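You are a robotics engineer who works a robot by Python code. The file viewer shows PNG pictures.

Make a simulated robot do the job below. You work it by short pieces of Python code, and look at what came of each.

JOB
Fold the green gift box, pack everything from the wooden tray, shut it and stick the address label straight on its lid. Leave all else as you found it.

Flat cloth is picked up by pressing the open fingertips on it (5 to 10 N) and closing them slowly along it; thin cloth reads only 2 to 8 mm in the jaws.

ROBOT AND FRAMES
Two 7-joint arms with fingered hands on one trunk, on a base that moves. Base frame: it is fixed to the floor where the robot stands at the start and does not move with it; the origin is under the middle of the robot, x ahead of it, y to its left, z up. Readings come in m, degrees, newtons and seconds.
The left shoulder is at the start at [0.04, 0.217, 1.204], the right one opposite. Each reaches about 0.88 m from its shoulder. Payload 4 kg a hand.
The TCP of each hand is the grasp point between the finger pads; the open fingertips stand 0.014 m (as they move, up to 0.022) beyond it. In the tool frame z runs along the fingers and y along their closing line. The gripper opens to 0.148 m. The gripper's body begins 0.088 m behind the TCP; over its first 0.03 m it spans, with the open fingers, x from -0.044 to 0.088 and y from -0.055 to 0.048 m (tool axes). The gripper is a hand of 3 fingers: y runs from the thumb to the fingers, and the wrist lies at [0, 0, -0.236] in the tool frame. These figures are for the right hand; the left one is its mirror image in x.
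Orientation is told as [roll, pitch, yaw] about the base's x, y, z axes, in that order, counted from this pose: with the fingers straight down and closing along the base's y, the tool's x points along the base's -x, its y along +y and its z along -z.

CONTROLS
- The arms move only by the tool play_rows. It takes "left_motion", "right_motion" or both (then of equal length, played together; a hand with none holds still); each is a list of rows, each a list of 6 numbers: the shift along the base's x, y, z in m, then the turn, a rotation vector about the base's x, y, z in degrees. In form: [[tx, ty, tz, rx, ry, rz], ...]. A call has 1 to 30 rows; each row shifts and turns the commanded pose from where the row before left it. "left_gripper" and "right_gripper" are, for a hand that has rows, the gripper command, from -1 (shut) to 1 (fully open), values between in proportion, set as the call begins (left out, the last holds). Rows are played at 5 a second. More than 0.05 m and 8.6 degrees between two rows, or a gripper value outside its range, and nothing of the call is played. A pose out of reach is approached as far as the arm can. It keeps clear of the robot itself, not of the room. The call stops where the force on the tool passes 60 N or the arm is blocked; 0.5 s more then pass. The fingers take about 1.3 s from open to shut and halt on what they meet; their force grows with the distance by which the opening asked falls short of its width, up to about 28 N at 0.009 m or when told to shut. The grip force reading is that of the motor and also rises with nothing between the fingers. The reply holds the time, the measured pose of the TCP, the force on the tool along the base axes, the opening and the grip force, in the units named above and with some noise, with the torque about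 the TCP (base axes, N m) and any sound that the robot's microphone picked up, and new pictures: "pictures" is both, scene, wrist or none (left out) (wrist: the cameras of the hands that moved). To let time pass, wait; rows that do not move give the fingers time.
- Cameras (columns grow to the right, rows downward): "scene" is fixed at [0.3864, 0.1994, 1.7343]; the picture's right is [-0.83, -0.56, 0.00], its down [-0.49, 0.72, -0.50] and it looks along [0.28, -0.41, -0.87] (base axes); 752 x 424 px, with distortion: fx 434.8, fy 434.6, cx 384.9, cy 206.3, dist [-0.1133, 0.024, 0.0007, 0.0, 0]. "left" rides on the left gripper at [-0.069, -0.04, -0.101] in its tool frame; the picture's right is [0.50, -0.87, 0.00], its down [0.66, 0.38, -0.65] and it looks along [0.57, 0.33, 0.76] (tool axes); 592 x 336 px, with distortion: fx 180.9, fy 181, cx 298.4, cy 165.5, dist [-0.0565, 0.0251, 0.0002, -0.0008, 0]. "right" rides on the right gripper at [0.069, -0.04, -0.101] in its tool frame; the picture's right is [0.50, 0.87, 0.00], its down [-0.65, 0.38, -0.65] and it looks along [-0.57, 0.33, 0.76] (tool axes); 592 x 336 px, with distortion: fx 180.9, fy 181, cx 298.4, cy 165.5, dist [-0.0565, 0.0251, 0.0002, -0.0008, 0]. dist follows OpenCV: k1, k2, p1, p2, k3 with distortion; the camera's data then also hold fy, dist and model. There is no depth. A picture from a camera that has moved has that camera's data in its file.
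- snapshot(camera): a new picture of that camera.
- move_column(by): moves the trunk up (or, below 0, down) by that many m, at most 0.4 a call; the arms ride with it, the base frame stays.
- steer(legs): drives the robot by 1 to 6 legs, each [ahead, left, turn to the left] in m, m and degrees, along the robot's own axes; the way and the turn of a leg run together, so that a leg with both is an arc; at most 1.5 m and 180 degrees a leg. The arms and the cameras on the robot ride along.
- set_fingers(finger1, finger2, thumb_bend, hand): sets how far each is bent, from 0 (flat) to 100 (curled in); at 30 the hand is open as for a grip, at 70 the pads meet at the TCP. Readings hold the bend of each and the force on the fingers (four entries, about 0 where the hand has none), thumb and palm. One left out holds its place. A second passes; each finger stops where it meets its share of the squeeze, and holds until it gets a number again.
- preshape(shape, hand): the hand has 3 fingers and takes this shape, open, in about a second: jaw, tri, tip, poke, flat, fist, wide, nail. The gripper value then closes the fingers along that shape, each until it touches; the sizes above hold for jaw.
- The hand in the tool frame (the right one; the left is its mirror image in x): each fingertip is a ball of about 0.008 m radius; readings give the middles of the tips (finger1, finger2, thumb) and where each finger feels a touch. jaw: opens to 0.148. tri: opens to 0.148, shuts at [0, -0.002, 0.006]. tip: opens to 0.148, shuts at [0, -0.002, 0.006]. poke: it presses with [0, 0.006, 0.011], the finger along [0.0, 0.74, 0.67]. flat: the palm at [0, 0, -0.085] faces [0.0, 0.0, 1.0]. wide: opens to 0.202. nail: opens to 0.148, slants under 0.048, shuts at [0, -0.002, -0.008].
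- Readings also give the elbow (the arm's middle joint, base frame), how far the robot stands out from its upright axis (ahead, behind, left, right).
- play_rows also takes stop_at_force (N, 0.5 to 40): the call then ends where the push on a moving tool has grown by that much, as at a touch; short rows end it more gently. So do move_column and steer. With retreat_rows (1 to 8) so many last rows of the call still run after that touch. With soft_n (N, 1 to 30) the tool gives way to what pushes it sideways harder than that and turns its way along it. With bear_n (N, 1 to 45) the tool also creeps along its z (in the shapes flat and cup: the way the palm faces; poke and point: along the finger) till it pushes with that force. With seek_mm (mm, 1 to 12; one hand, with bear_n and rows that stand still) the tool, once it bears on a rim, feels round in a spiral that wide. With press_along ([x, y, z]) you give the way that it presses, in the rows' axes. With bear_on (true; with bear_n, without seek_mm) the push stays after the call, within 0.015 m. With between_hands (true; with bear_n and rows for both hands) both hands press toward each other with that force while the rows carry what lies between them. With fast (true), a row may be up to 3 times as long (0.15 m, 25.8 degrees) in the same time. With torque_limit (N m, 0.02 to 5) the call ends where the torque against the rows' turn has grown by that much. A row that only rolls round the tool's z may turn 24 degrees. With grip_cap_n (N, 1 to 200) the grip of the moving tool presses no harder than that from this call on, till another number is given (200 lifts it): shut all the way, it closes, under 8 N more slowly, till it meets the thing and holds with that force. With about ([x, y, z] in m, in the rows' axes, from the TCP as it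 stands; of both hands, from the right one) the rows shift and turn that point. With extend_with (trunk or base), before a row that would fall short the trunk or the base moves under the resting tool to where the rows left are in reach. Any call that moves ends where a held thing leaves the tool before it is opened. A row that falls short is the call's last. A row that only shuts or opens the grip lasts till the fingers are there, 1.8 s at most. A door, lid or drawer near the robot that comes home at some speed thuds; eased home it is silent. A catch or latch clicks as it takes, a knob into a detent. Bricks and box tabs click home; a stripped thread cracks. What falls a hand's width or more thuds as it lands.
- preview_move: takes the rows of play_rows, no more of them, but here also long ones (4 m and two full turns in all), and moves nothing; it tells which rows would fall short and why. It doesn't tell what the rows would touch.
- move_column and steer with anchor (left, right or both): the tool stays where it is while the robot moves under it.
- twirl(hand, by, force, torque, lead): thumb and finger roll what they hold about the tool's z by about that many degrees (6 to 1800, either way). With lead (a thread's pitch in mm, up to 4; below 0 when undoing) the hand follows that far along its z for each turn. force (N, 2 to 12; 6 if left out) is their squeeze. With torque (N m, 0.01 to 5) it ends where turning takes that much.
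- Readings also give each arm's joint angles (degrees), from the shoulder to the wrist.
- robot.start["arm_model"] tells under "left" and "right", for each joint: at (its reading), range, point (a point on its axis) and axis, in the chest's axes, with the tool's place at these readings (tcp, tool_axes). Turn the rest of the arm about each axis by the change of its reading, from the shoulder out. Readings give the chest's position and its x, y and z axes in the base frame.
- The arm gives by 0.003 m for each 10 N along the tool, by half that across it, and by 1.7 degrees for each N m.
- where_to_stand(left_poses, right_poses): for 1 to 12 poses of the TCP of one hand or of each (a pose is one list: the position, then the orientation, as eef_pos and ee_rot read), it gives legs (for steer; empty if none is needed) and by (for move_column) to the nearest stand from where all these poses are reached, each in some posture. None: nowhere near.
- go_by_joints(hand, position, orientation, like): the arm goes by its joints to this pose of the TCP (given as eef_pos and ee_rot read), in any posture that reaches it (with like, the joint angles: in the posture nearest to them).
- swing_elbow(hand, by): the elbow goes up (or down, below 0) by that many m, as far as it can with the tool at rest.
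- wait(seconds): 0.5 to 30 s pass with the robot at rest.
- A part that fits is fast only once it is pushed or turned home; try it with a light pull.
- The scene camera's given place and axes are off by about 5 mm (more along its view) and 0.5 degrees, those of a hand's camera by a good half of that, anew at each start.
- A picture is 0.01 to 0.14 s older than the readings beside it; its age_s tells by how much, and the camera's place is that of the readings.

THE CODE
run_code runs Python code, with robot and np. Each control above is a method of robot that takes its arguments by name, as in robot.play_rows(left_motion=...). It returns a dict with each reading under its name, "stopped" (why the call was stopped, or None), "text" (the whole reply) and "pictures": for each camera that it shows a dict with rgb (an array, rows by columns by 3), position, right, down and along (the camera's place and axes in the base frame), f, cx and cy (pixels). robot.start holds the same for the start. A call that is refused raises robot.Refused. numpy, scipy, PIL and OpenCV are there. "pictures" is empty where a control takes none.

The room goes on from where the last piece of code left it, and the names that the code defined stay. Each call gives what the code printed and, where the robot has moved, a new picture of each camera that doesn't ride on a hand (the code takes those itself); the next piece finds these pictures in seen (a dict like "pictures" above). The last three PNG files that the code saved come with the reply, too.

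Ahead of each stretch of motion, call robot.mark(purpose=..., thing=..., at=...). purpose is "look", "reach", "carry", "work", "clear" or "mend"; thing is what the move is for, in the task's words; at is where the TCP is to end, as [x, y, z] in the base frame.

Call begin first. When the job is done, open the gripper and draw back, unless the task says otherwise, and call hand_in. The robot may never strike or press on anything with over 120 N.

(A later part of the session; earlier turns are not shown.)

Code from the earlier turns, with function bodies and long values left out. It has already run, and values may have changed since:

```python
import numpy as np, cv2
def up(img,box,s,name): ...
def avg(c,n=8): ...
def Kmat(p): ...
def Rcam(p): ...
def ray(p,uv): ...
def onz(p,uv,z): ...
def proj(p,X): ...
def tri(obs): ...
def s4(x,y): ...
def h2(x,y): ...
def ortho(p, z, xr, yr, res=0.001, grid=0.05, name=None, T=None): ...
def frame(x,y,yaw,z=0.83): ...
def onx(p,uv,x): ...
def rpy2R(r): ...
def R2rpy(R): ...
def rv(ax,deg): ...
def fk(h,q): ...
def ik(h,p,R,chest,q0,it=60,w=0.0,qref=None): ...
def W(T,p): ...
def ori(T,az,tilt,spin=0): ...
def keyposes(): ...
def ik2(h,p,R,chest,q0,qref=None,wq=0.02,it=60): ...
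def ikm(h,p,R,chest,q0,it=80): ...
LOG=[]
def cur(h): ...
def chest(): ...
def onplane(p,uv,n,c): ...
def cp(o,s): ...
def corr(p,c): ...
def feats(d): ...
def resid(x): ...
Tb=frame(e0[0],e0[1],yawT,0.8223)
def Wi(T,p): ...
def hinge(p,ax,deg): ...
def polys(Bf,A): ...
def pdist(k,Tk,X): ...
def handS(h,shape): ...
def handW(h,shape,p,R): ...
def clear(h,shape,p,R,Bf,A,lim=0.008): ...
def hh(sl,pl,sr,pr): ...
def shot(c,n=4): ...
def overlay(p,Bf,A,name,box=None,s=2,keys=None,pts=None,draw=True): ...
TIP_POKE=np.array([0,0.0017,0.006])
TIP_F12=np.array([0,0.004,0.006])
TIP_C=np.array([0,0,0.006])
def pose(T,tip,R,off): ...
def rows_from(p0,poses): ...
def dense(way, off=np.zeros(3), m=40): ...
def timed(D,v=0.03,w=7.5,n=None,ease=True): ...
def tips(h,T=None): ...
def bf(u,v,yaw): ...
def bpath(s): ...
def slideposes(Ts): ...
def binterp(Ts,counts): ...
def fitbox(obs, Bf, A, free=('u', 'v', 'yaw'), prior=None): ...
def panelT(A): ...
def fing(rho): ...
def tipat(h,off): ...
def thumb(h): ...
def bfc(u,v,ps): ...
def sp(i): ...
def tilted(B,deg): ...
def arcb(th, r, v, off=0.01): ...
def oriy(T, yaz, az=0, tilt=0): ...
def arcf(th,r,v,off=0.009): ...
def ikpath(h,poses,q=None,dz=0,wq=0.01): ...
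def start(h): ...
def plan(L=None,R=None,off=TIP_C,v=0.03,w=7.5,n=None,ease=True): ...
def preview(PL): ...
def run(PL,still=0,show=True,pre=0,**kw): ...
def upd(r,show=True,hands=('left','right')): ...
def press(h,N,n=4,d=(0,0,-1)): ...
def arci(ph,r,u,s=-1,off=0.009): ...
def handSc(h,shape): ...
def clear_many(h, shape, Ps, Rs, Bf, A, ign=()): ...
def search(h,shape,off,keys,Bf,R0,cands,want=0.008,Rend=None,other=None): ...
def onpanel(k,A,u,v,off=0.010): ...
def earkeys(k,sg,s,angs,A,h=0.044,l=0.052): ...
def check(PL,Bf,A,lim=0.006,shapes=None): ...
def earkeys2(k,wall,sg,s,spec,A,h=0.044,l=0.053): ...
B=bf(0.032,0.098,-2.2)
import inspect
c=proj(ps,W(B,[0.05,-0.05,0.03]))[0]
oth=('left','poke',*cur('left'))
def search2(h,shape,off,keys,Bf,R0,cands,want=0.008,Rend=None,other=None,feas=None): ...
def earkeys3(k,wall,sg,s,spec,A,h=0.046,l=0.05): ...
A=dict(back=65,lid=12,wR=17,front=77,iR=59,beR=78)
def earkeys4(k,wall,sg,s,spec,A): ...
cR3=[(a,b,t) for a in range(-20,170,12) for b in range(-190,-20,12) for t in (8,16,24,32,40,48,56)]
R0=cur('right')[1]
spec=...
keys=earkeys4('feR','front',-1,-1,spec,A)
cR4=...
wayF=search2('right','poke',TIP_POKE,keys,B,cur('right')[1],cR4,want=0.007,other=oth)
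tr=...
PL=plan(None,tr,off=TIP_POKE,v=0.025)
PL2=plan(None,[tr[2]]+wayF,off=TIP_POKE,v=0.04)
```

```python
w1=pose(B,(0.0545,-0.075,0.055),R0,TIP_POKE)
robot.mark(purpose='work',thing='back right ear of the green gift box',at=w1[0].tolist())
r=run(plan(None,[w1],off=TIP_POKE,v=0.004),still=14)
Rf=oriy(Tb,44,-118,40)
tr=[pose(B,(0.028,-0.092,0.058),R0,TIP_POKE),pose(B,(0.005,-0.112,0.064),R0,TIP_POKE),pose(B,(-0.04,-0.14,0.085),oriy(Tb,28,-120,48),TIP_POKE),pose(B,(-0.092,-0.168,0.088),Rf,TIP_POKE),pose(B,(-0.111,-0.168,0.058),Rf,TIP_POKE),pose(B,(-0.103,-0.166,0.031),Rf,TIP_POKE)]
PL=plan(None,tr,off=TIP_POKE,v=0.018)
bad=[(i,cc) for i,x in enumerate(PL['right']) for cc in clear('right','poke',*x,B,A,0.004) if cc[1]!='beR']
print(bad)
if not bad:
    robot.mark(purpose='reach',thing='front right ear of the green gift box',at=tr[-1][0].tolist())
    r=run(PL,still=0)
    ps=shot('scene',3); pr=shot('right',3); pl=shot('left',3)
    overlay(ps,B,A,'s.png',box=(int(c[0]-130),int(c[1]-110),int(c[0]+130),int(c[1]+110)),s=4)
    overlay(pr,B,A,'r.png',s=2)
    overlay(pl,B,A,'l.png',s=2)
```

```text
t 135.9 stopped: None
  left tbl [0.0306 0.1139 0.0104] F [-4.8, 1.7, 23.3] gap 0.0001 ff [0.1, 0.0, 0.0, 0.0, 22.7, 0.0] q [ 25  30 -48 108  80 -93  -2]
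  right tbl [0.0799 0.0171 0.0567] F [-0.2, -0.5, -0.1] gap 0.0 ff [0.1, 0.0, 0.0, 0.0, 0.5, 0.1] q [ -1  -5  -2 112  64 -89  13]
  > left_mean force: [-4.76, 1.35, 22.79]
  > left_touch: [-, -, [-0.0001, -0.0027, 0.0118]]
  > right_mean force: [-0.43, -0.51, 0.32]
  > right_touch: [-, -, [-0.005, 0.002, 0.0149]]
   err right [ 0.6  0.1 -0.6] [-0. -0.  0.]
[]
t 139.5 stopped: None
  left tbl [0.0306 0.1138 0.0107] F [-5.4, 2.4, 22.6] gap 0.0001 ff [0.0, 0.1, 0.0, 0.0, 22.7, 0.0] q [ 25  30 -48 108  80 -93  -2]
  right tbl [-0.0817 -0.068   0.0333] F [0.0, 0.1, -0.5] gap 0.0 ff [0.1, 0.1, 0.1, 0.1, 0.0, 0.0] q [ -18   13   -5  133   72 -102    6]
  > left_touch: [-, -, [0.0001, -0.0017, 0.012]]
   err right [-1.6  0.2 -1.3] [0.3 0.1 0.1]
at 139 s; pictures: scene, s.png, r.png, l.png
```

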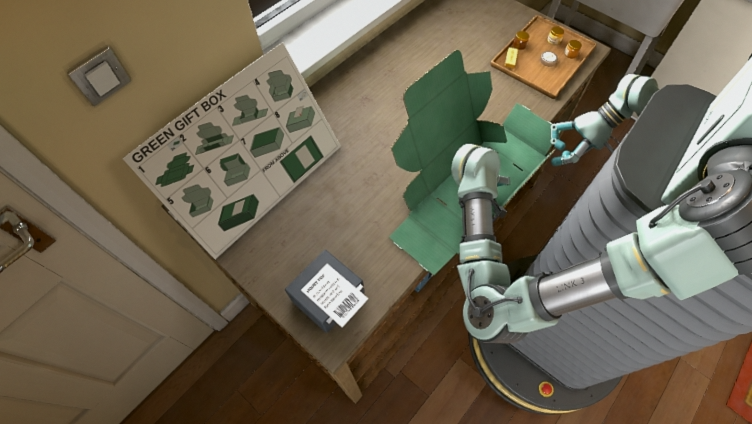

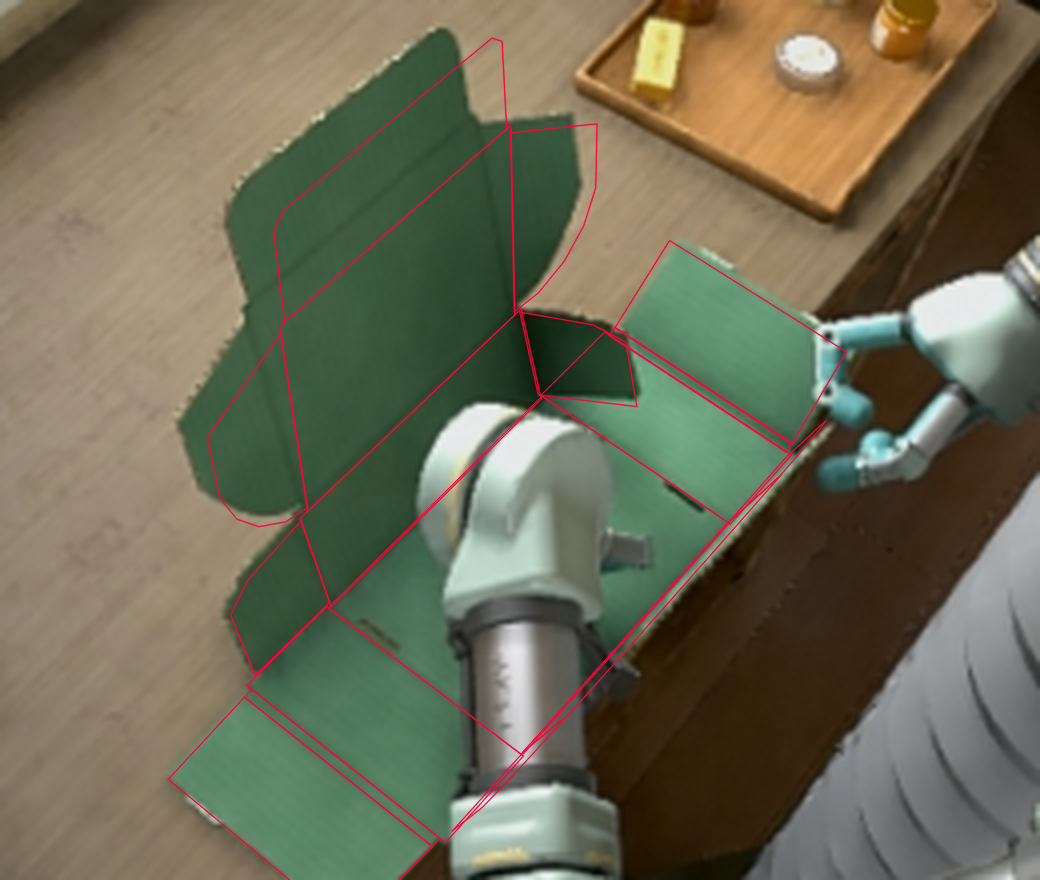

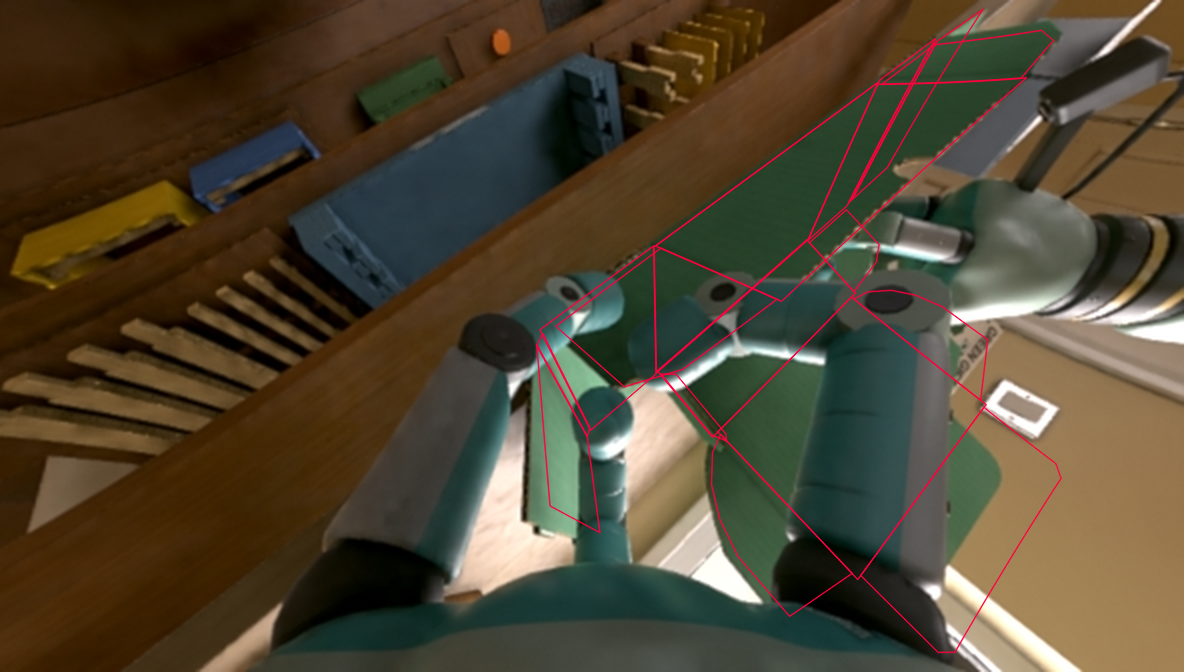

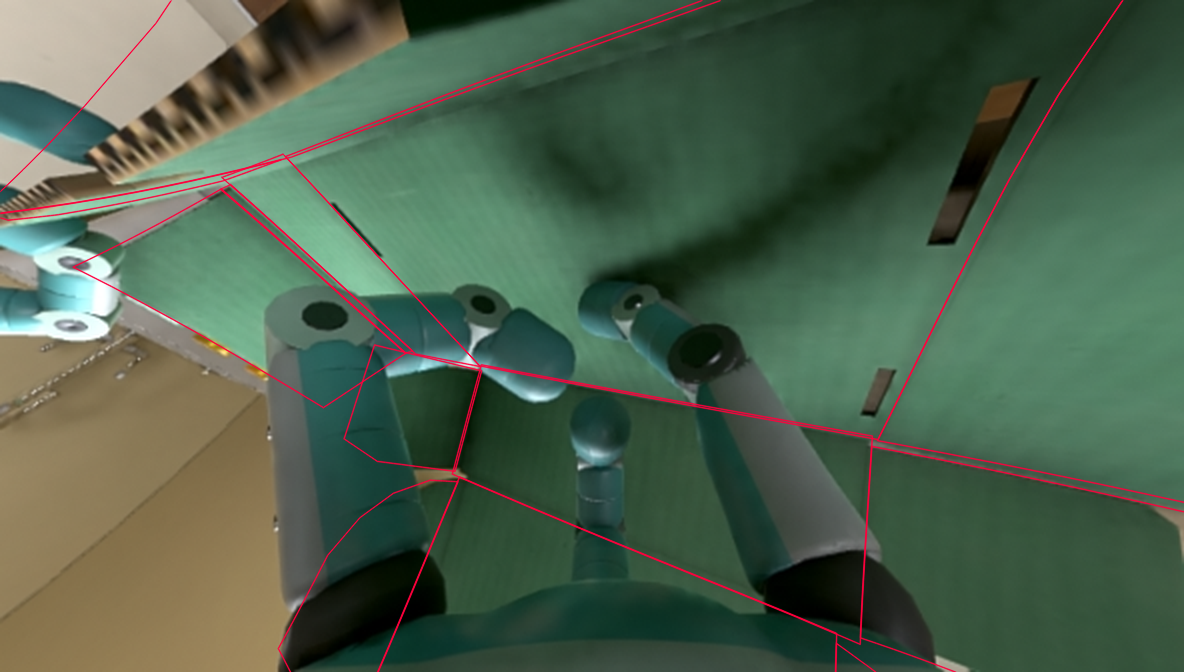

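```python
A.update(back=61,lid=10,beR=74,iR=55)
way=[pose(B,k_[0],oriy(Tb,44,-118+min(j,4)*1.5,40),TIP_POKE) for j,k_ in enumerate(keys)][1:]
ok=True
for w_,k_ in zip(way,keys[1:]):
    cs=[[cc for cc in clear('right','poke',*w_,B,dict(Ak,back=61,iR=57),0.008) if j==0 or cc[1]!='feR'] for j,(Ak,ig) in enumerate(k_[1])]
    print(np.round(k_[0],3),cs,hh('poke',cur('left'),'poke',w_))
PL=plan(None,way,off=TIP_POKE,v=0.010); print(len(PL['right'])); preview(PL)
```

```text
[-0.077 -0.168  0.034] [[(0, 'feR', 'thtip'), (4, 'feR', 'th3')], [], []] (139, 'f12', 'f12')
[-0.054 -0.164  0.033] [[(0, 'feR', 'thtip'), (6, 'feR', 'th3')], [], []] (130, 'f12', 'f12')
[-0.038 -0.153  0.035] [[(0, 'feR', 'thtip'), (6, 'feR', 'th3'), (8, 'iR', 'th1')], [(8, 'iR', 'th1')], [(8, 'iR', 'th1')]] (119, 'f12', 'f12')
[-0.03  -0.136  0.041] [[(0, 'feR', 'thtip'), (6, 'feR', 'f13'), (6, 'feR', 'th3')], [], []] (103, 'f12', 'f12')
[-0.031 -0.116  0.049] [[(0, 'feR', 'thtip'), (5, 'feR', 'th3')], [], []] (86, 'f12', 'f12')
[-0.036 -0.096  0.054] [[(0, 'feR', 'thtip'), (3, 'feR', 'th3')], [], []] (68, 'f12', 'f13')
[-0.048 -0.076  0.052] [[(0, 'feR', 'thtip'), (1, 'feR', 'th3'), (4, 'feR', 'th2')], [], [(4, 'front', 'th2')]] (51, 'f12', 'f13')
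17
every row is in reach
at 139 s; pictures: scene
```

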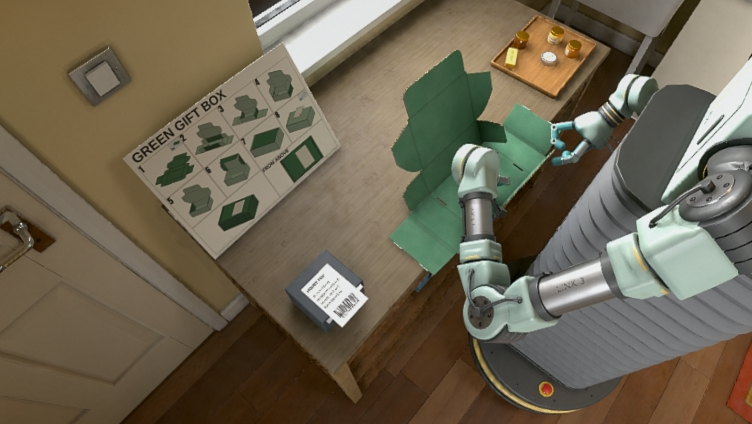

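```python
azs=[-118,-118,-117,-114,-110,-106,-104]
way=[pose(B,k_[0],oriy(Tb,44,az,40),TIP_POKE) for az,k_ in zip(azs,keys[1:])]
PL=plan(None,way[:3],off=TIP_POKE,v=0.010)
robot.mark(purpose='work',thing='front right ear of the green gift box',at=way[-1][0].tolist())
r=run(PL,stop_at_force=8)
ps=shot('scene',3); pr=shot('right',3); pl=shot('left',3)
Ak=dict(A,front=90,feR=48)
overlay(ps,B,Ak,'s.png',box=(int(c[0]-130),int(c[1]-110),int(c[0]+130),int(c[1]+110)),s=4)
overlay(pr,B,Ak,'r.png',s=2)
overlay(pl,B,Ak,'l.png',s=2)
```

```text
t 143.0 stopped: None
  left tbl [0.0307 0.114  0.0104] F [-5.1, 1.8, 22.7] gap 0.0001 ff [0.0, 0.0, 0.0, 0.0, 22.6, 0.1] q [ 25  30 -48 108  80 -93  -2]
  right tbl [-0.0163 -0.0596  0.0387] F [-0.6, 0.0, -1.0] gap 0.0 ff [0.0, 0.0, 0.0, 0.0, 1.0, 0.2] q [  -6   13   -8  125   74 -105   11]
  > left_touch: [-, -, [0.0006, -0.0016, 0.0111]]
  > right_touch: [-, -, [0.0004, 0.0061, 0.0098]]
   err right [-1.4 -1.9  0.1] [-0.  -0.2 -0.1]
at 143 s; pictures: scene, s.png, r.png, l.png
```

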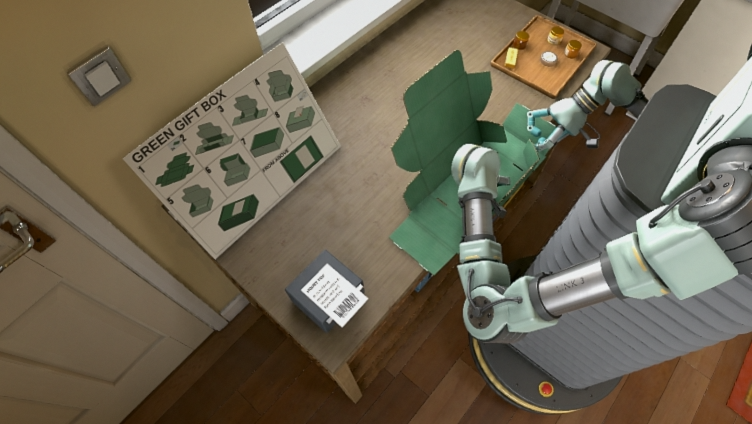

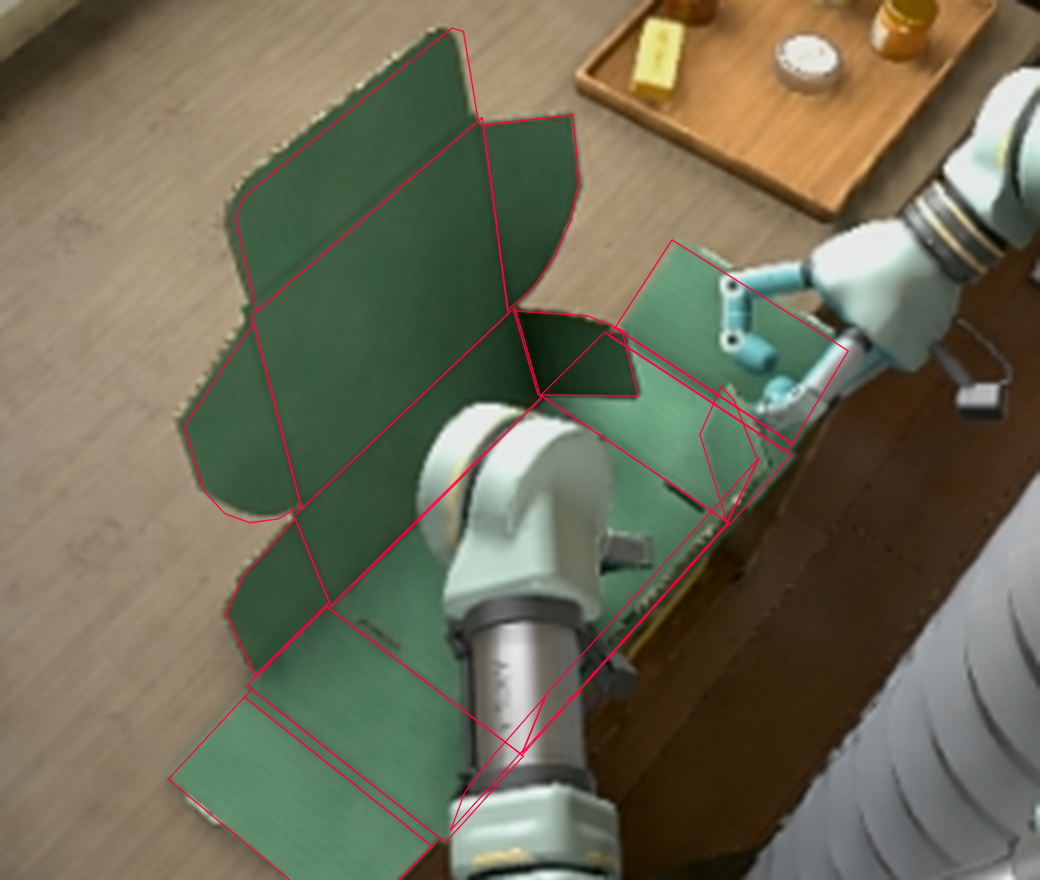

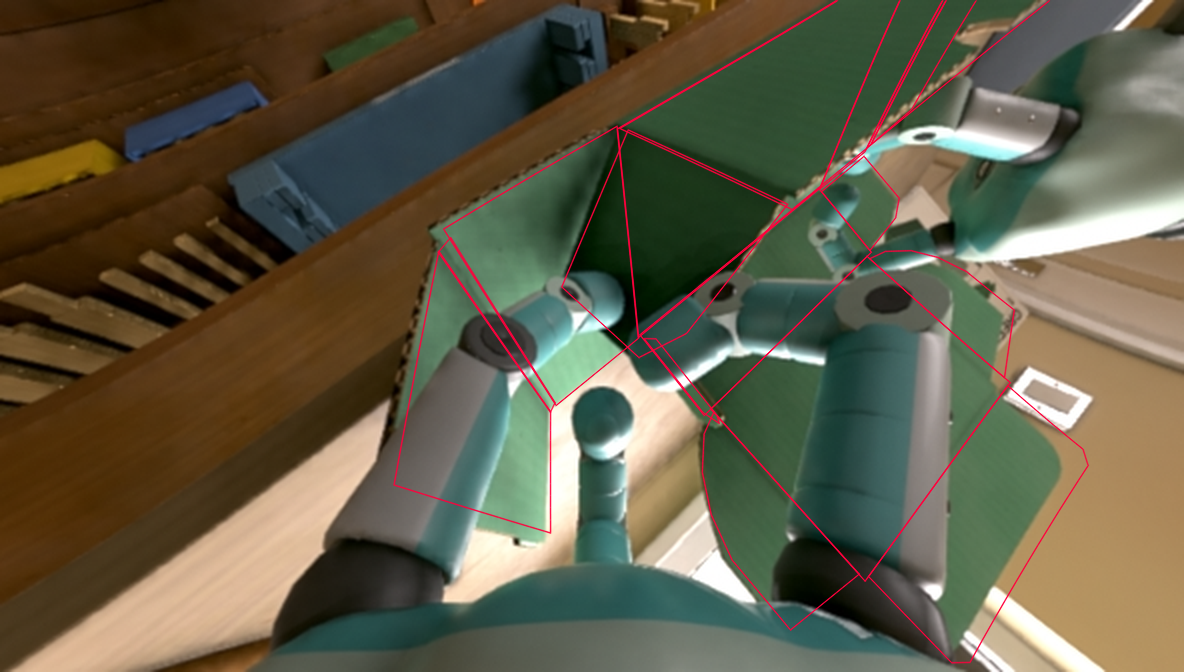

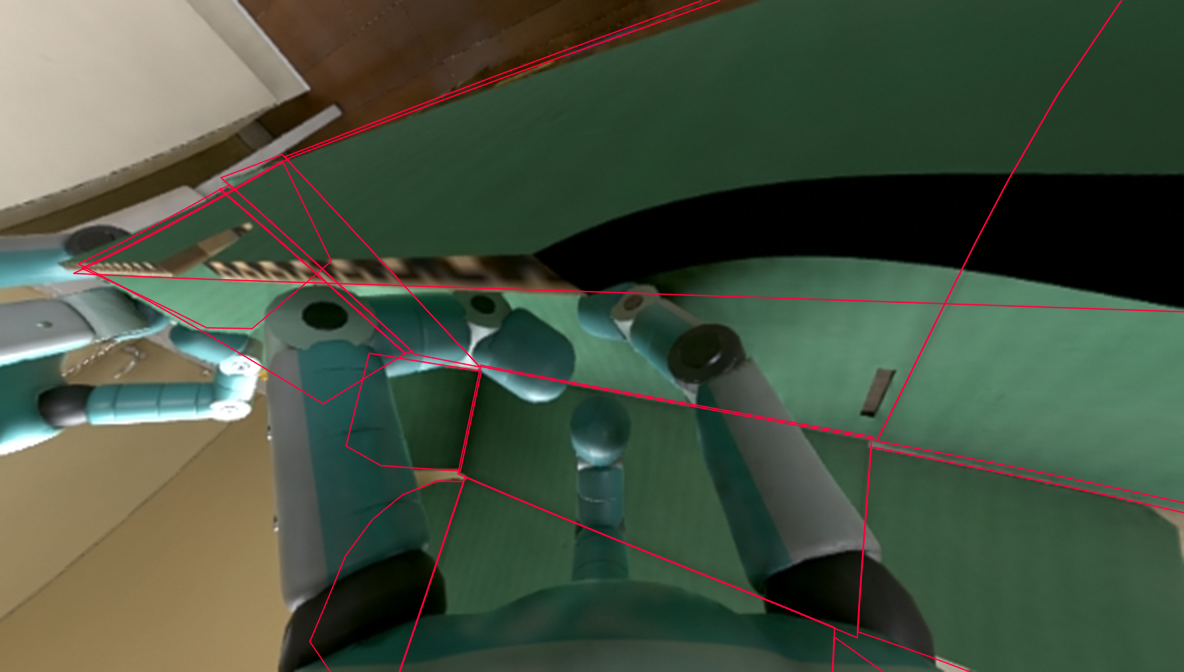

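```python
PL=plan(None,way[3:],off=TIP_POKE,v=0.008)
r=run(PL,stop_at_force=8,still=2)
ps=shot('scene',3); pr=shot('right',3); pl=shot('left',3)
Ak=dict(A,front=72,feR=137)
overlay(ps,B,Ak,'s.png',box=(int(c[0]-130),int(c[1]-110),int(c[0]+130),int(c[1]+110)),s=4)
overlay(pr,B,Ak,'r.png',s=2)
overlay(pl,B,Ak,'l.png',s=2)
```

```text
t 147.2 stopped: None
  left tbl [0.0309 0.1138 0.0107] F [-3.9, 1.6, 22.8] gap 0.0001 ff [0.0, 0.0, 0.0, 0.1, 22.9, 0.1] q [ 25  30 -48 108  80 -93  -2]
  right tbl [-0.0201  0.0198  0.0569] F [-0.4, -1.0, 0.9] gap 0.0 ff [0.0, 0.0, 0.1, 0.0, 0.7, 0.1] q [   2    8  -18  122   78 -115   28]
  > left_mean force: [-3.91, 1.55, 22.49]
  > left_touch: [-, -, [0.0001, -0.0019, 0.0122]]
  > right_mean force: [0.12, -0.59, 0.16]
  > right_touch: [-, -, [0.0052, 0.0006, 0.0151]]
   err right [1.1 0.3 0.9] [-0.4  0.2 -0. ]
at 147 s; pictures: scene, s.png, r.png, l.png
```

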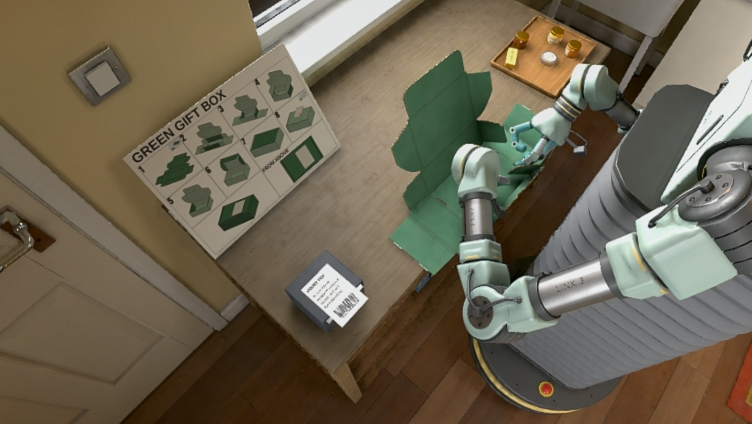

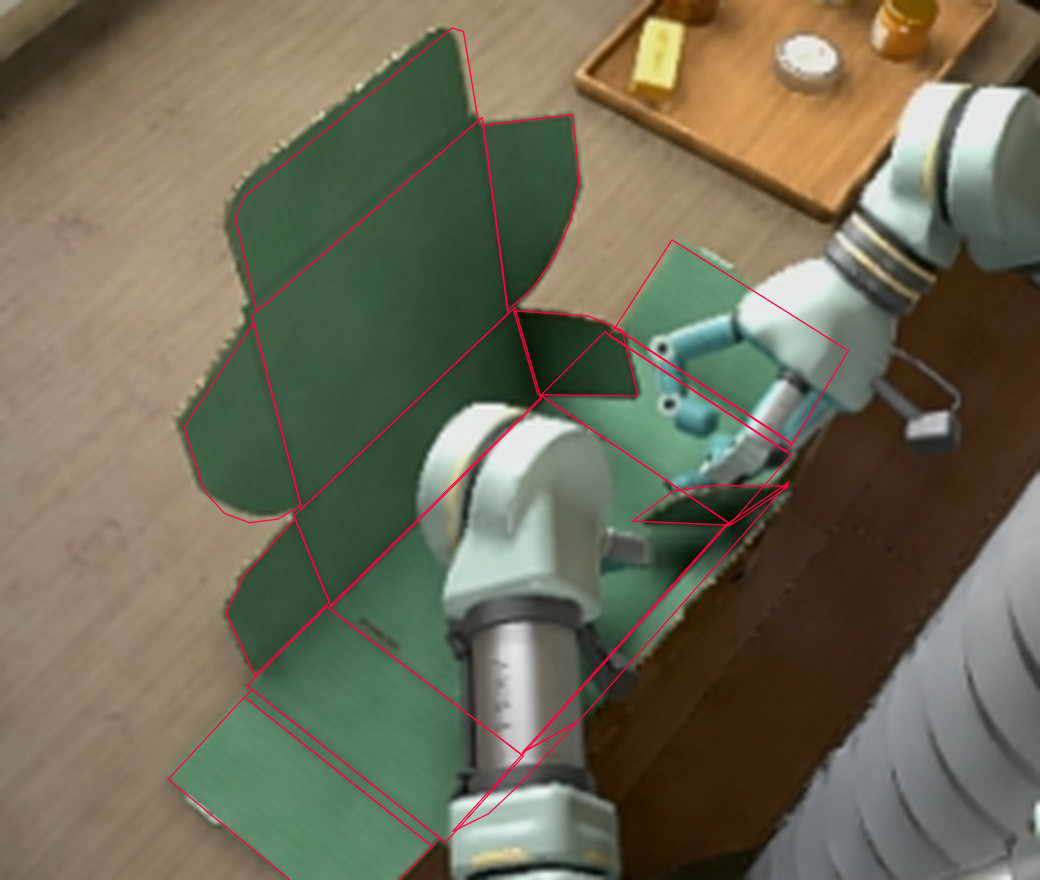

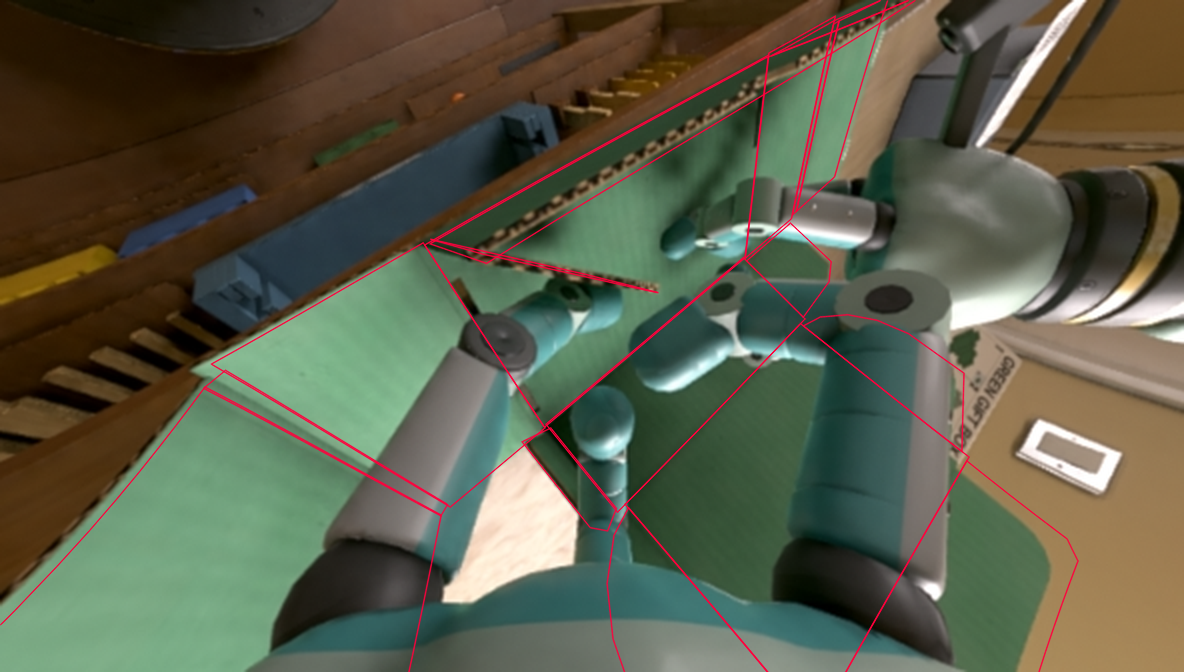

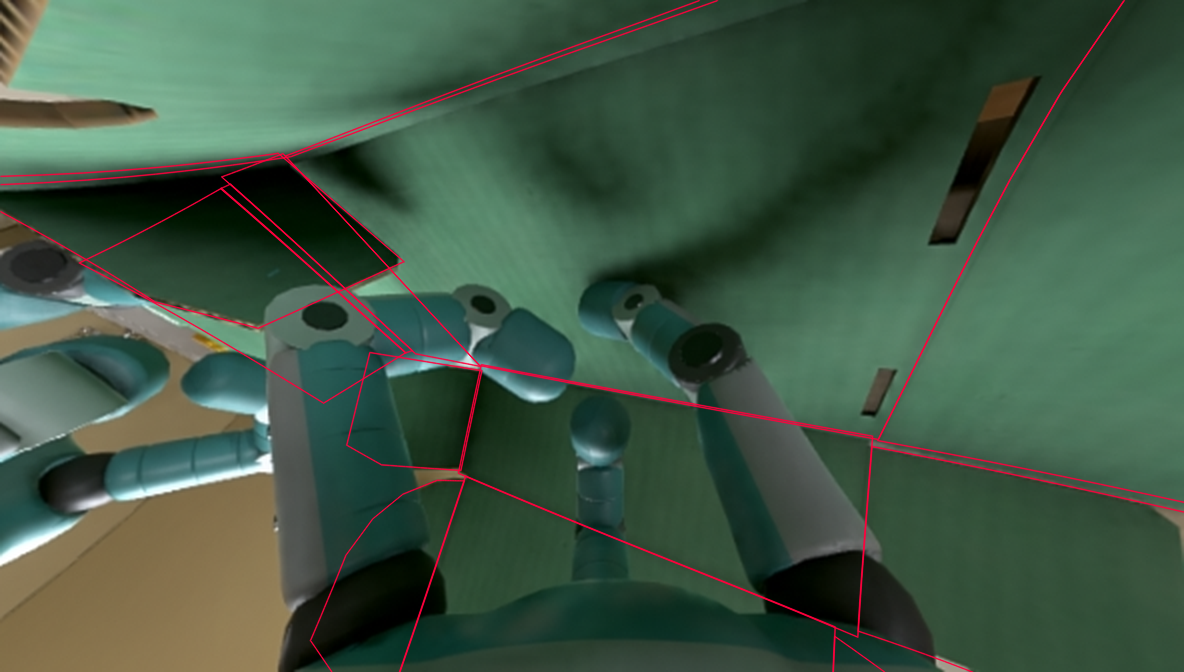

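```python
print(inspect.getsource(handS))
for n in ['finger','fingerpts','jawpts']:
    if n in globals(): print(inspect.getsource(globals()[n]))
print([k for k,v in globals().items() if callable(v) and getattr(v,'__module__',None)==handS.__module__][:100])
print(TIP_C,TIP_F12,TIP_POKE)
# history of jaw readings
seenb=set()
for r_ in LOG:
    for h in ('left','right'):
        if h+'_fingertips' in r_ and r_.get(h+'_shape')!='poke':
            k=(h,tuple(np.round(r_[h+'_bend'])))
            if k not in seenb: seenb.add(k); print(r_['time_s'],h,r_[h+'_shape'],r_[h+'_bend'],r_[h+'_finger_gap'],r_[h+'_fingertips'])
```

```text
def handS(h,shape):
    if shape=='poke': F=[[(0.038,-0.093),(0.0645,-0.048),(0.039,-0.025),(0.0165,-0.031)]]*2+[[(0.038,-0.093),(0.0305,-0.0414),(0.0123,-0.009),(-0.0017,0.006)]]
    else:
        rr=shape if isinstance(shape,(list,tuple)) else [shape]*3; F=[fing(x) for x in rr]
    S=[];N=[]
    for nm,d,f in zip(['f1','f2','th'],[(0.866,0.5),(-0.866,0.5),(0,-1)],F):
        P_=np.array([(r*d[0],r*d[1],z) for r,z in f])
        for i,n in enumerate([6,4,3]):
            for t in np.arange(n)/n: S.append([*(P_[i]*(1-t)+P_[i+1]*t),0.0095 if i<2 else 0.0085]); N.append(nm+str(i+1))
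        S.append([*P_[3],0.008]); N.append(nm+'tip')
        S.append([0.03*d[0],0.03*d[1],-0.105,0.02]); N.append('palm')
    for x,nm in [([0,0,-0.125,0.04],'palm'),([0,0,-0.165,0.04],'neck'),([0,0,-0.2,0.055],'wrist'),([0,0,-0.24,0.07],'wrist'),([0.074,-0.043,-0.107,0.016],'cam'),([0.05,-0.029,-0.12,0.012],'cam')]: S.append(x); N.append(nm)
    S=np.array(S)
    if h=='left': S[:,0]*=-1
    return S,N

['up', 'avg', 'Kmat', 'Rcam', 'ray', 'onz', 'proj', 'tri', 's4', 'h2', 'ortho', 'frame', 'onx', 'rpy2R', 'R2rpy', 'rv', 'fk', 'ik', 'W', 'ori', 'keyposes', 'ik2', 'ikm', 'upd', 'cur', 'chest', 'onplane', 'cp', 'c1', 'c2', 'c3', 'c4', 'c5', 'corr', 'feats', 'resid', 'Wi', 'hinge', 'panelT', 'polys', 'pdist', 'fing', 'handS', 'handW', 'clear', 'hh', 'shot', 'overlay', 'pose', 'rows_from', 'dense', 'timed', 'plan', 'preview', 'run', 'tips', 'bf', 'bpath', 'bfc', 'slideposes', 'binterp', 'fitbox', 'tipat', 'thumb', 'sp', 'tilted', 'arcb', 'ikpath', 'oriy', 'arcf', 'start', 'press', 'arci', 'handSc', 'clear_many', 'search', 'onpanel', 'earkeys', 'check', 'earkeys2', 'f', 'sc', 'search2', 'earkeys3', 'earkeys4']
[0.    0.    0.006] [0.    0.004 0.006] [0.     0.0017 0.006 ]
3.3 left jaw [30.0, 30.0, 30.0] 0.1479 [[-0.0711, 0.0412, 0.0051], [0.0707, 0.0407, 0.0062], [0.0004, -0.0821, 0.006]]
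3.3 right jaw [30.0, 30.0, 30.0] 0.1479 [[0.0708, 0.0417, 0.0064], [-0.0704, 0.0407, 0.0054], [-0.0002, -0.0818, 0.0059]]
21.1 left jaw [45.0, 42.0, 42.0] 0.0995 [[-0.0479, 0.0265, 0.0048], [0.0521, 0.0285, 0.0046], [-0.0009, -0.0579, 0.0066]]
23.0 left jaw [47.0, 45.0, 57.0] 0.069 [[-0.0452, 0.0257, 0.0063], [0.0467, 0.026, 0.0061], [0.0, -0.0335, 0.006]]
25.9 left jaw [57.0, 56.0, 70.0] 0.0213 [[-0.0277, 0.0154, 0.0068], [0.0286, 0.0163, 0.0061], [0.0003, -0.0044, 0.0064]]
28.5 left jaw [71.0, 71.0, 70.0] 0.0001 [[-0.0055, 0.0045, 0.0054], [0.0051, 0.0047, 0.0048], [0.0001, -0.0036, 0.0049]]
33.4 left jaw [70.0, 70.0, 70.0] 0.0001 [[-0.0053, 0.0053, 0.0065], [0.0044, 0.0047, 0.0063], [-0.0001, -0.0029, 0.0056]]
at 147 s; pictures: none, as the robot has not moved
```

```python
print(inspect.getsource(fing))
for r_ in (0.082,0.06,0.04,0.03,0.008): print(r_,np.round(fing(r_),4).tolist())
print(Wi(Tb,W(B,[[-0.075,-0.111,0],[-0.075,-0.185,0],[-0.075,0.111,0],[-0.075,0.185,0],[-0.068,0.262,0]])).round(4))
Ak=dict(A,front=71,feR=136)
overlay(pr,B,Ak,'r.png',box=(0,100,300,336),s=4,draw=False)
overlay(pl,B,Ak,'l.png',box=(0,40,260,260),s=4,draw=False)
```

```text
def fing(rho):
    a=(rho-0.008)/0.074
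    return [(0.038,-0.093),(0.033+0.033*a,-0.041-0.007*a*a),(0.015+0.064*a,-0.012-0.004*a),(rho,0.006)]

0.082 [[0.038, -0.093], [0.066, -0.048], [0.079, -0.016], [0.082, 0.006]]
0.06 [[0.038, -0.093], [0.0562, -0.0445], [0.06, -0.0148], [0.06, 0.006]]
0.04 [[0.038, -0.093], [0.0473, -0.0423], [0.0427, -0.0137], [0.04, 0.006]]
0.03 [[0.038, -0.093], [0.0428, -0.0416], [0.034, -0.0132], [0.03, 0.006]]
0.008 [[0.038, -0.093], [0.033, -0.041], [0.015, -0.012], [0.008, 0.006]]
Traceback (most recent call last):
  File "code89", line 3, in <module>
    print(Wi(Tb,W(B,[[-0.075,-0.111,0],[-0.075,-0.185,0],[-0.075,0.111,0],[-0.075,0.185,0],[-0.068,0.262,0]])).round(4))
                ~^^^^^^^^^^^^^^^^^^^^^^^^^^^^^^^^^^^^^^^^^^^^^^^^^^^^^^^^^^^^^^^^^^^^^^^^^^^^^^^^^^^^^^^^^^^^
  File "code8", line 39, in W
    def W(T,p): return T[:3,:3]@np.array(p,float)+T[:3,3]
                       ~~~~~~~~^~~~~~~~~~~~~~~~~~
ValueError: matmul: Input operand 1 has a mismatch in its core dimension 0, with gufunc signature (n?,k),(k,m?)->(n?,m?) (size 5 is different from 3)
at 147 s; pictures: none, as the robot has not moved
```

```python
for p_ in [[-0.075,-0.111,0],[-0.075,-0.185,0],[-0.075,0.111,0],[-0.075,0.185,0],[-0.068,0.262,0]]: print(Wi(Tb,W(B,p_)).round(4))
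Ak=dict(A,front=71,feR=136)
overlay(pr,B,Ak,'r.png',box=(0,100,300,336),s=4,draw=False)
overlay(pl,B,Ak,'l.png',box=(0,40,260,260),s=4,draw=False)
```

```text
[-0.0472 -0.01    0.    ]
[-0.05  -0.084  0.   ]
[-0.0387  0.2118  0.    ]
[-0.0358  0.2857  0.    ]
[-0.0259  0.3624  0.    ]
at 147 s; pictures: r.png, l.png
```

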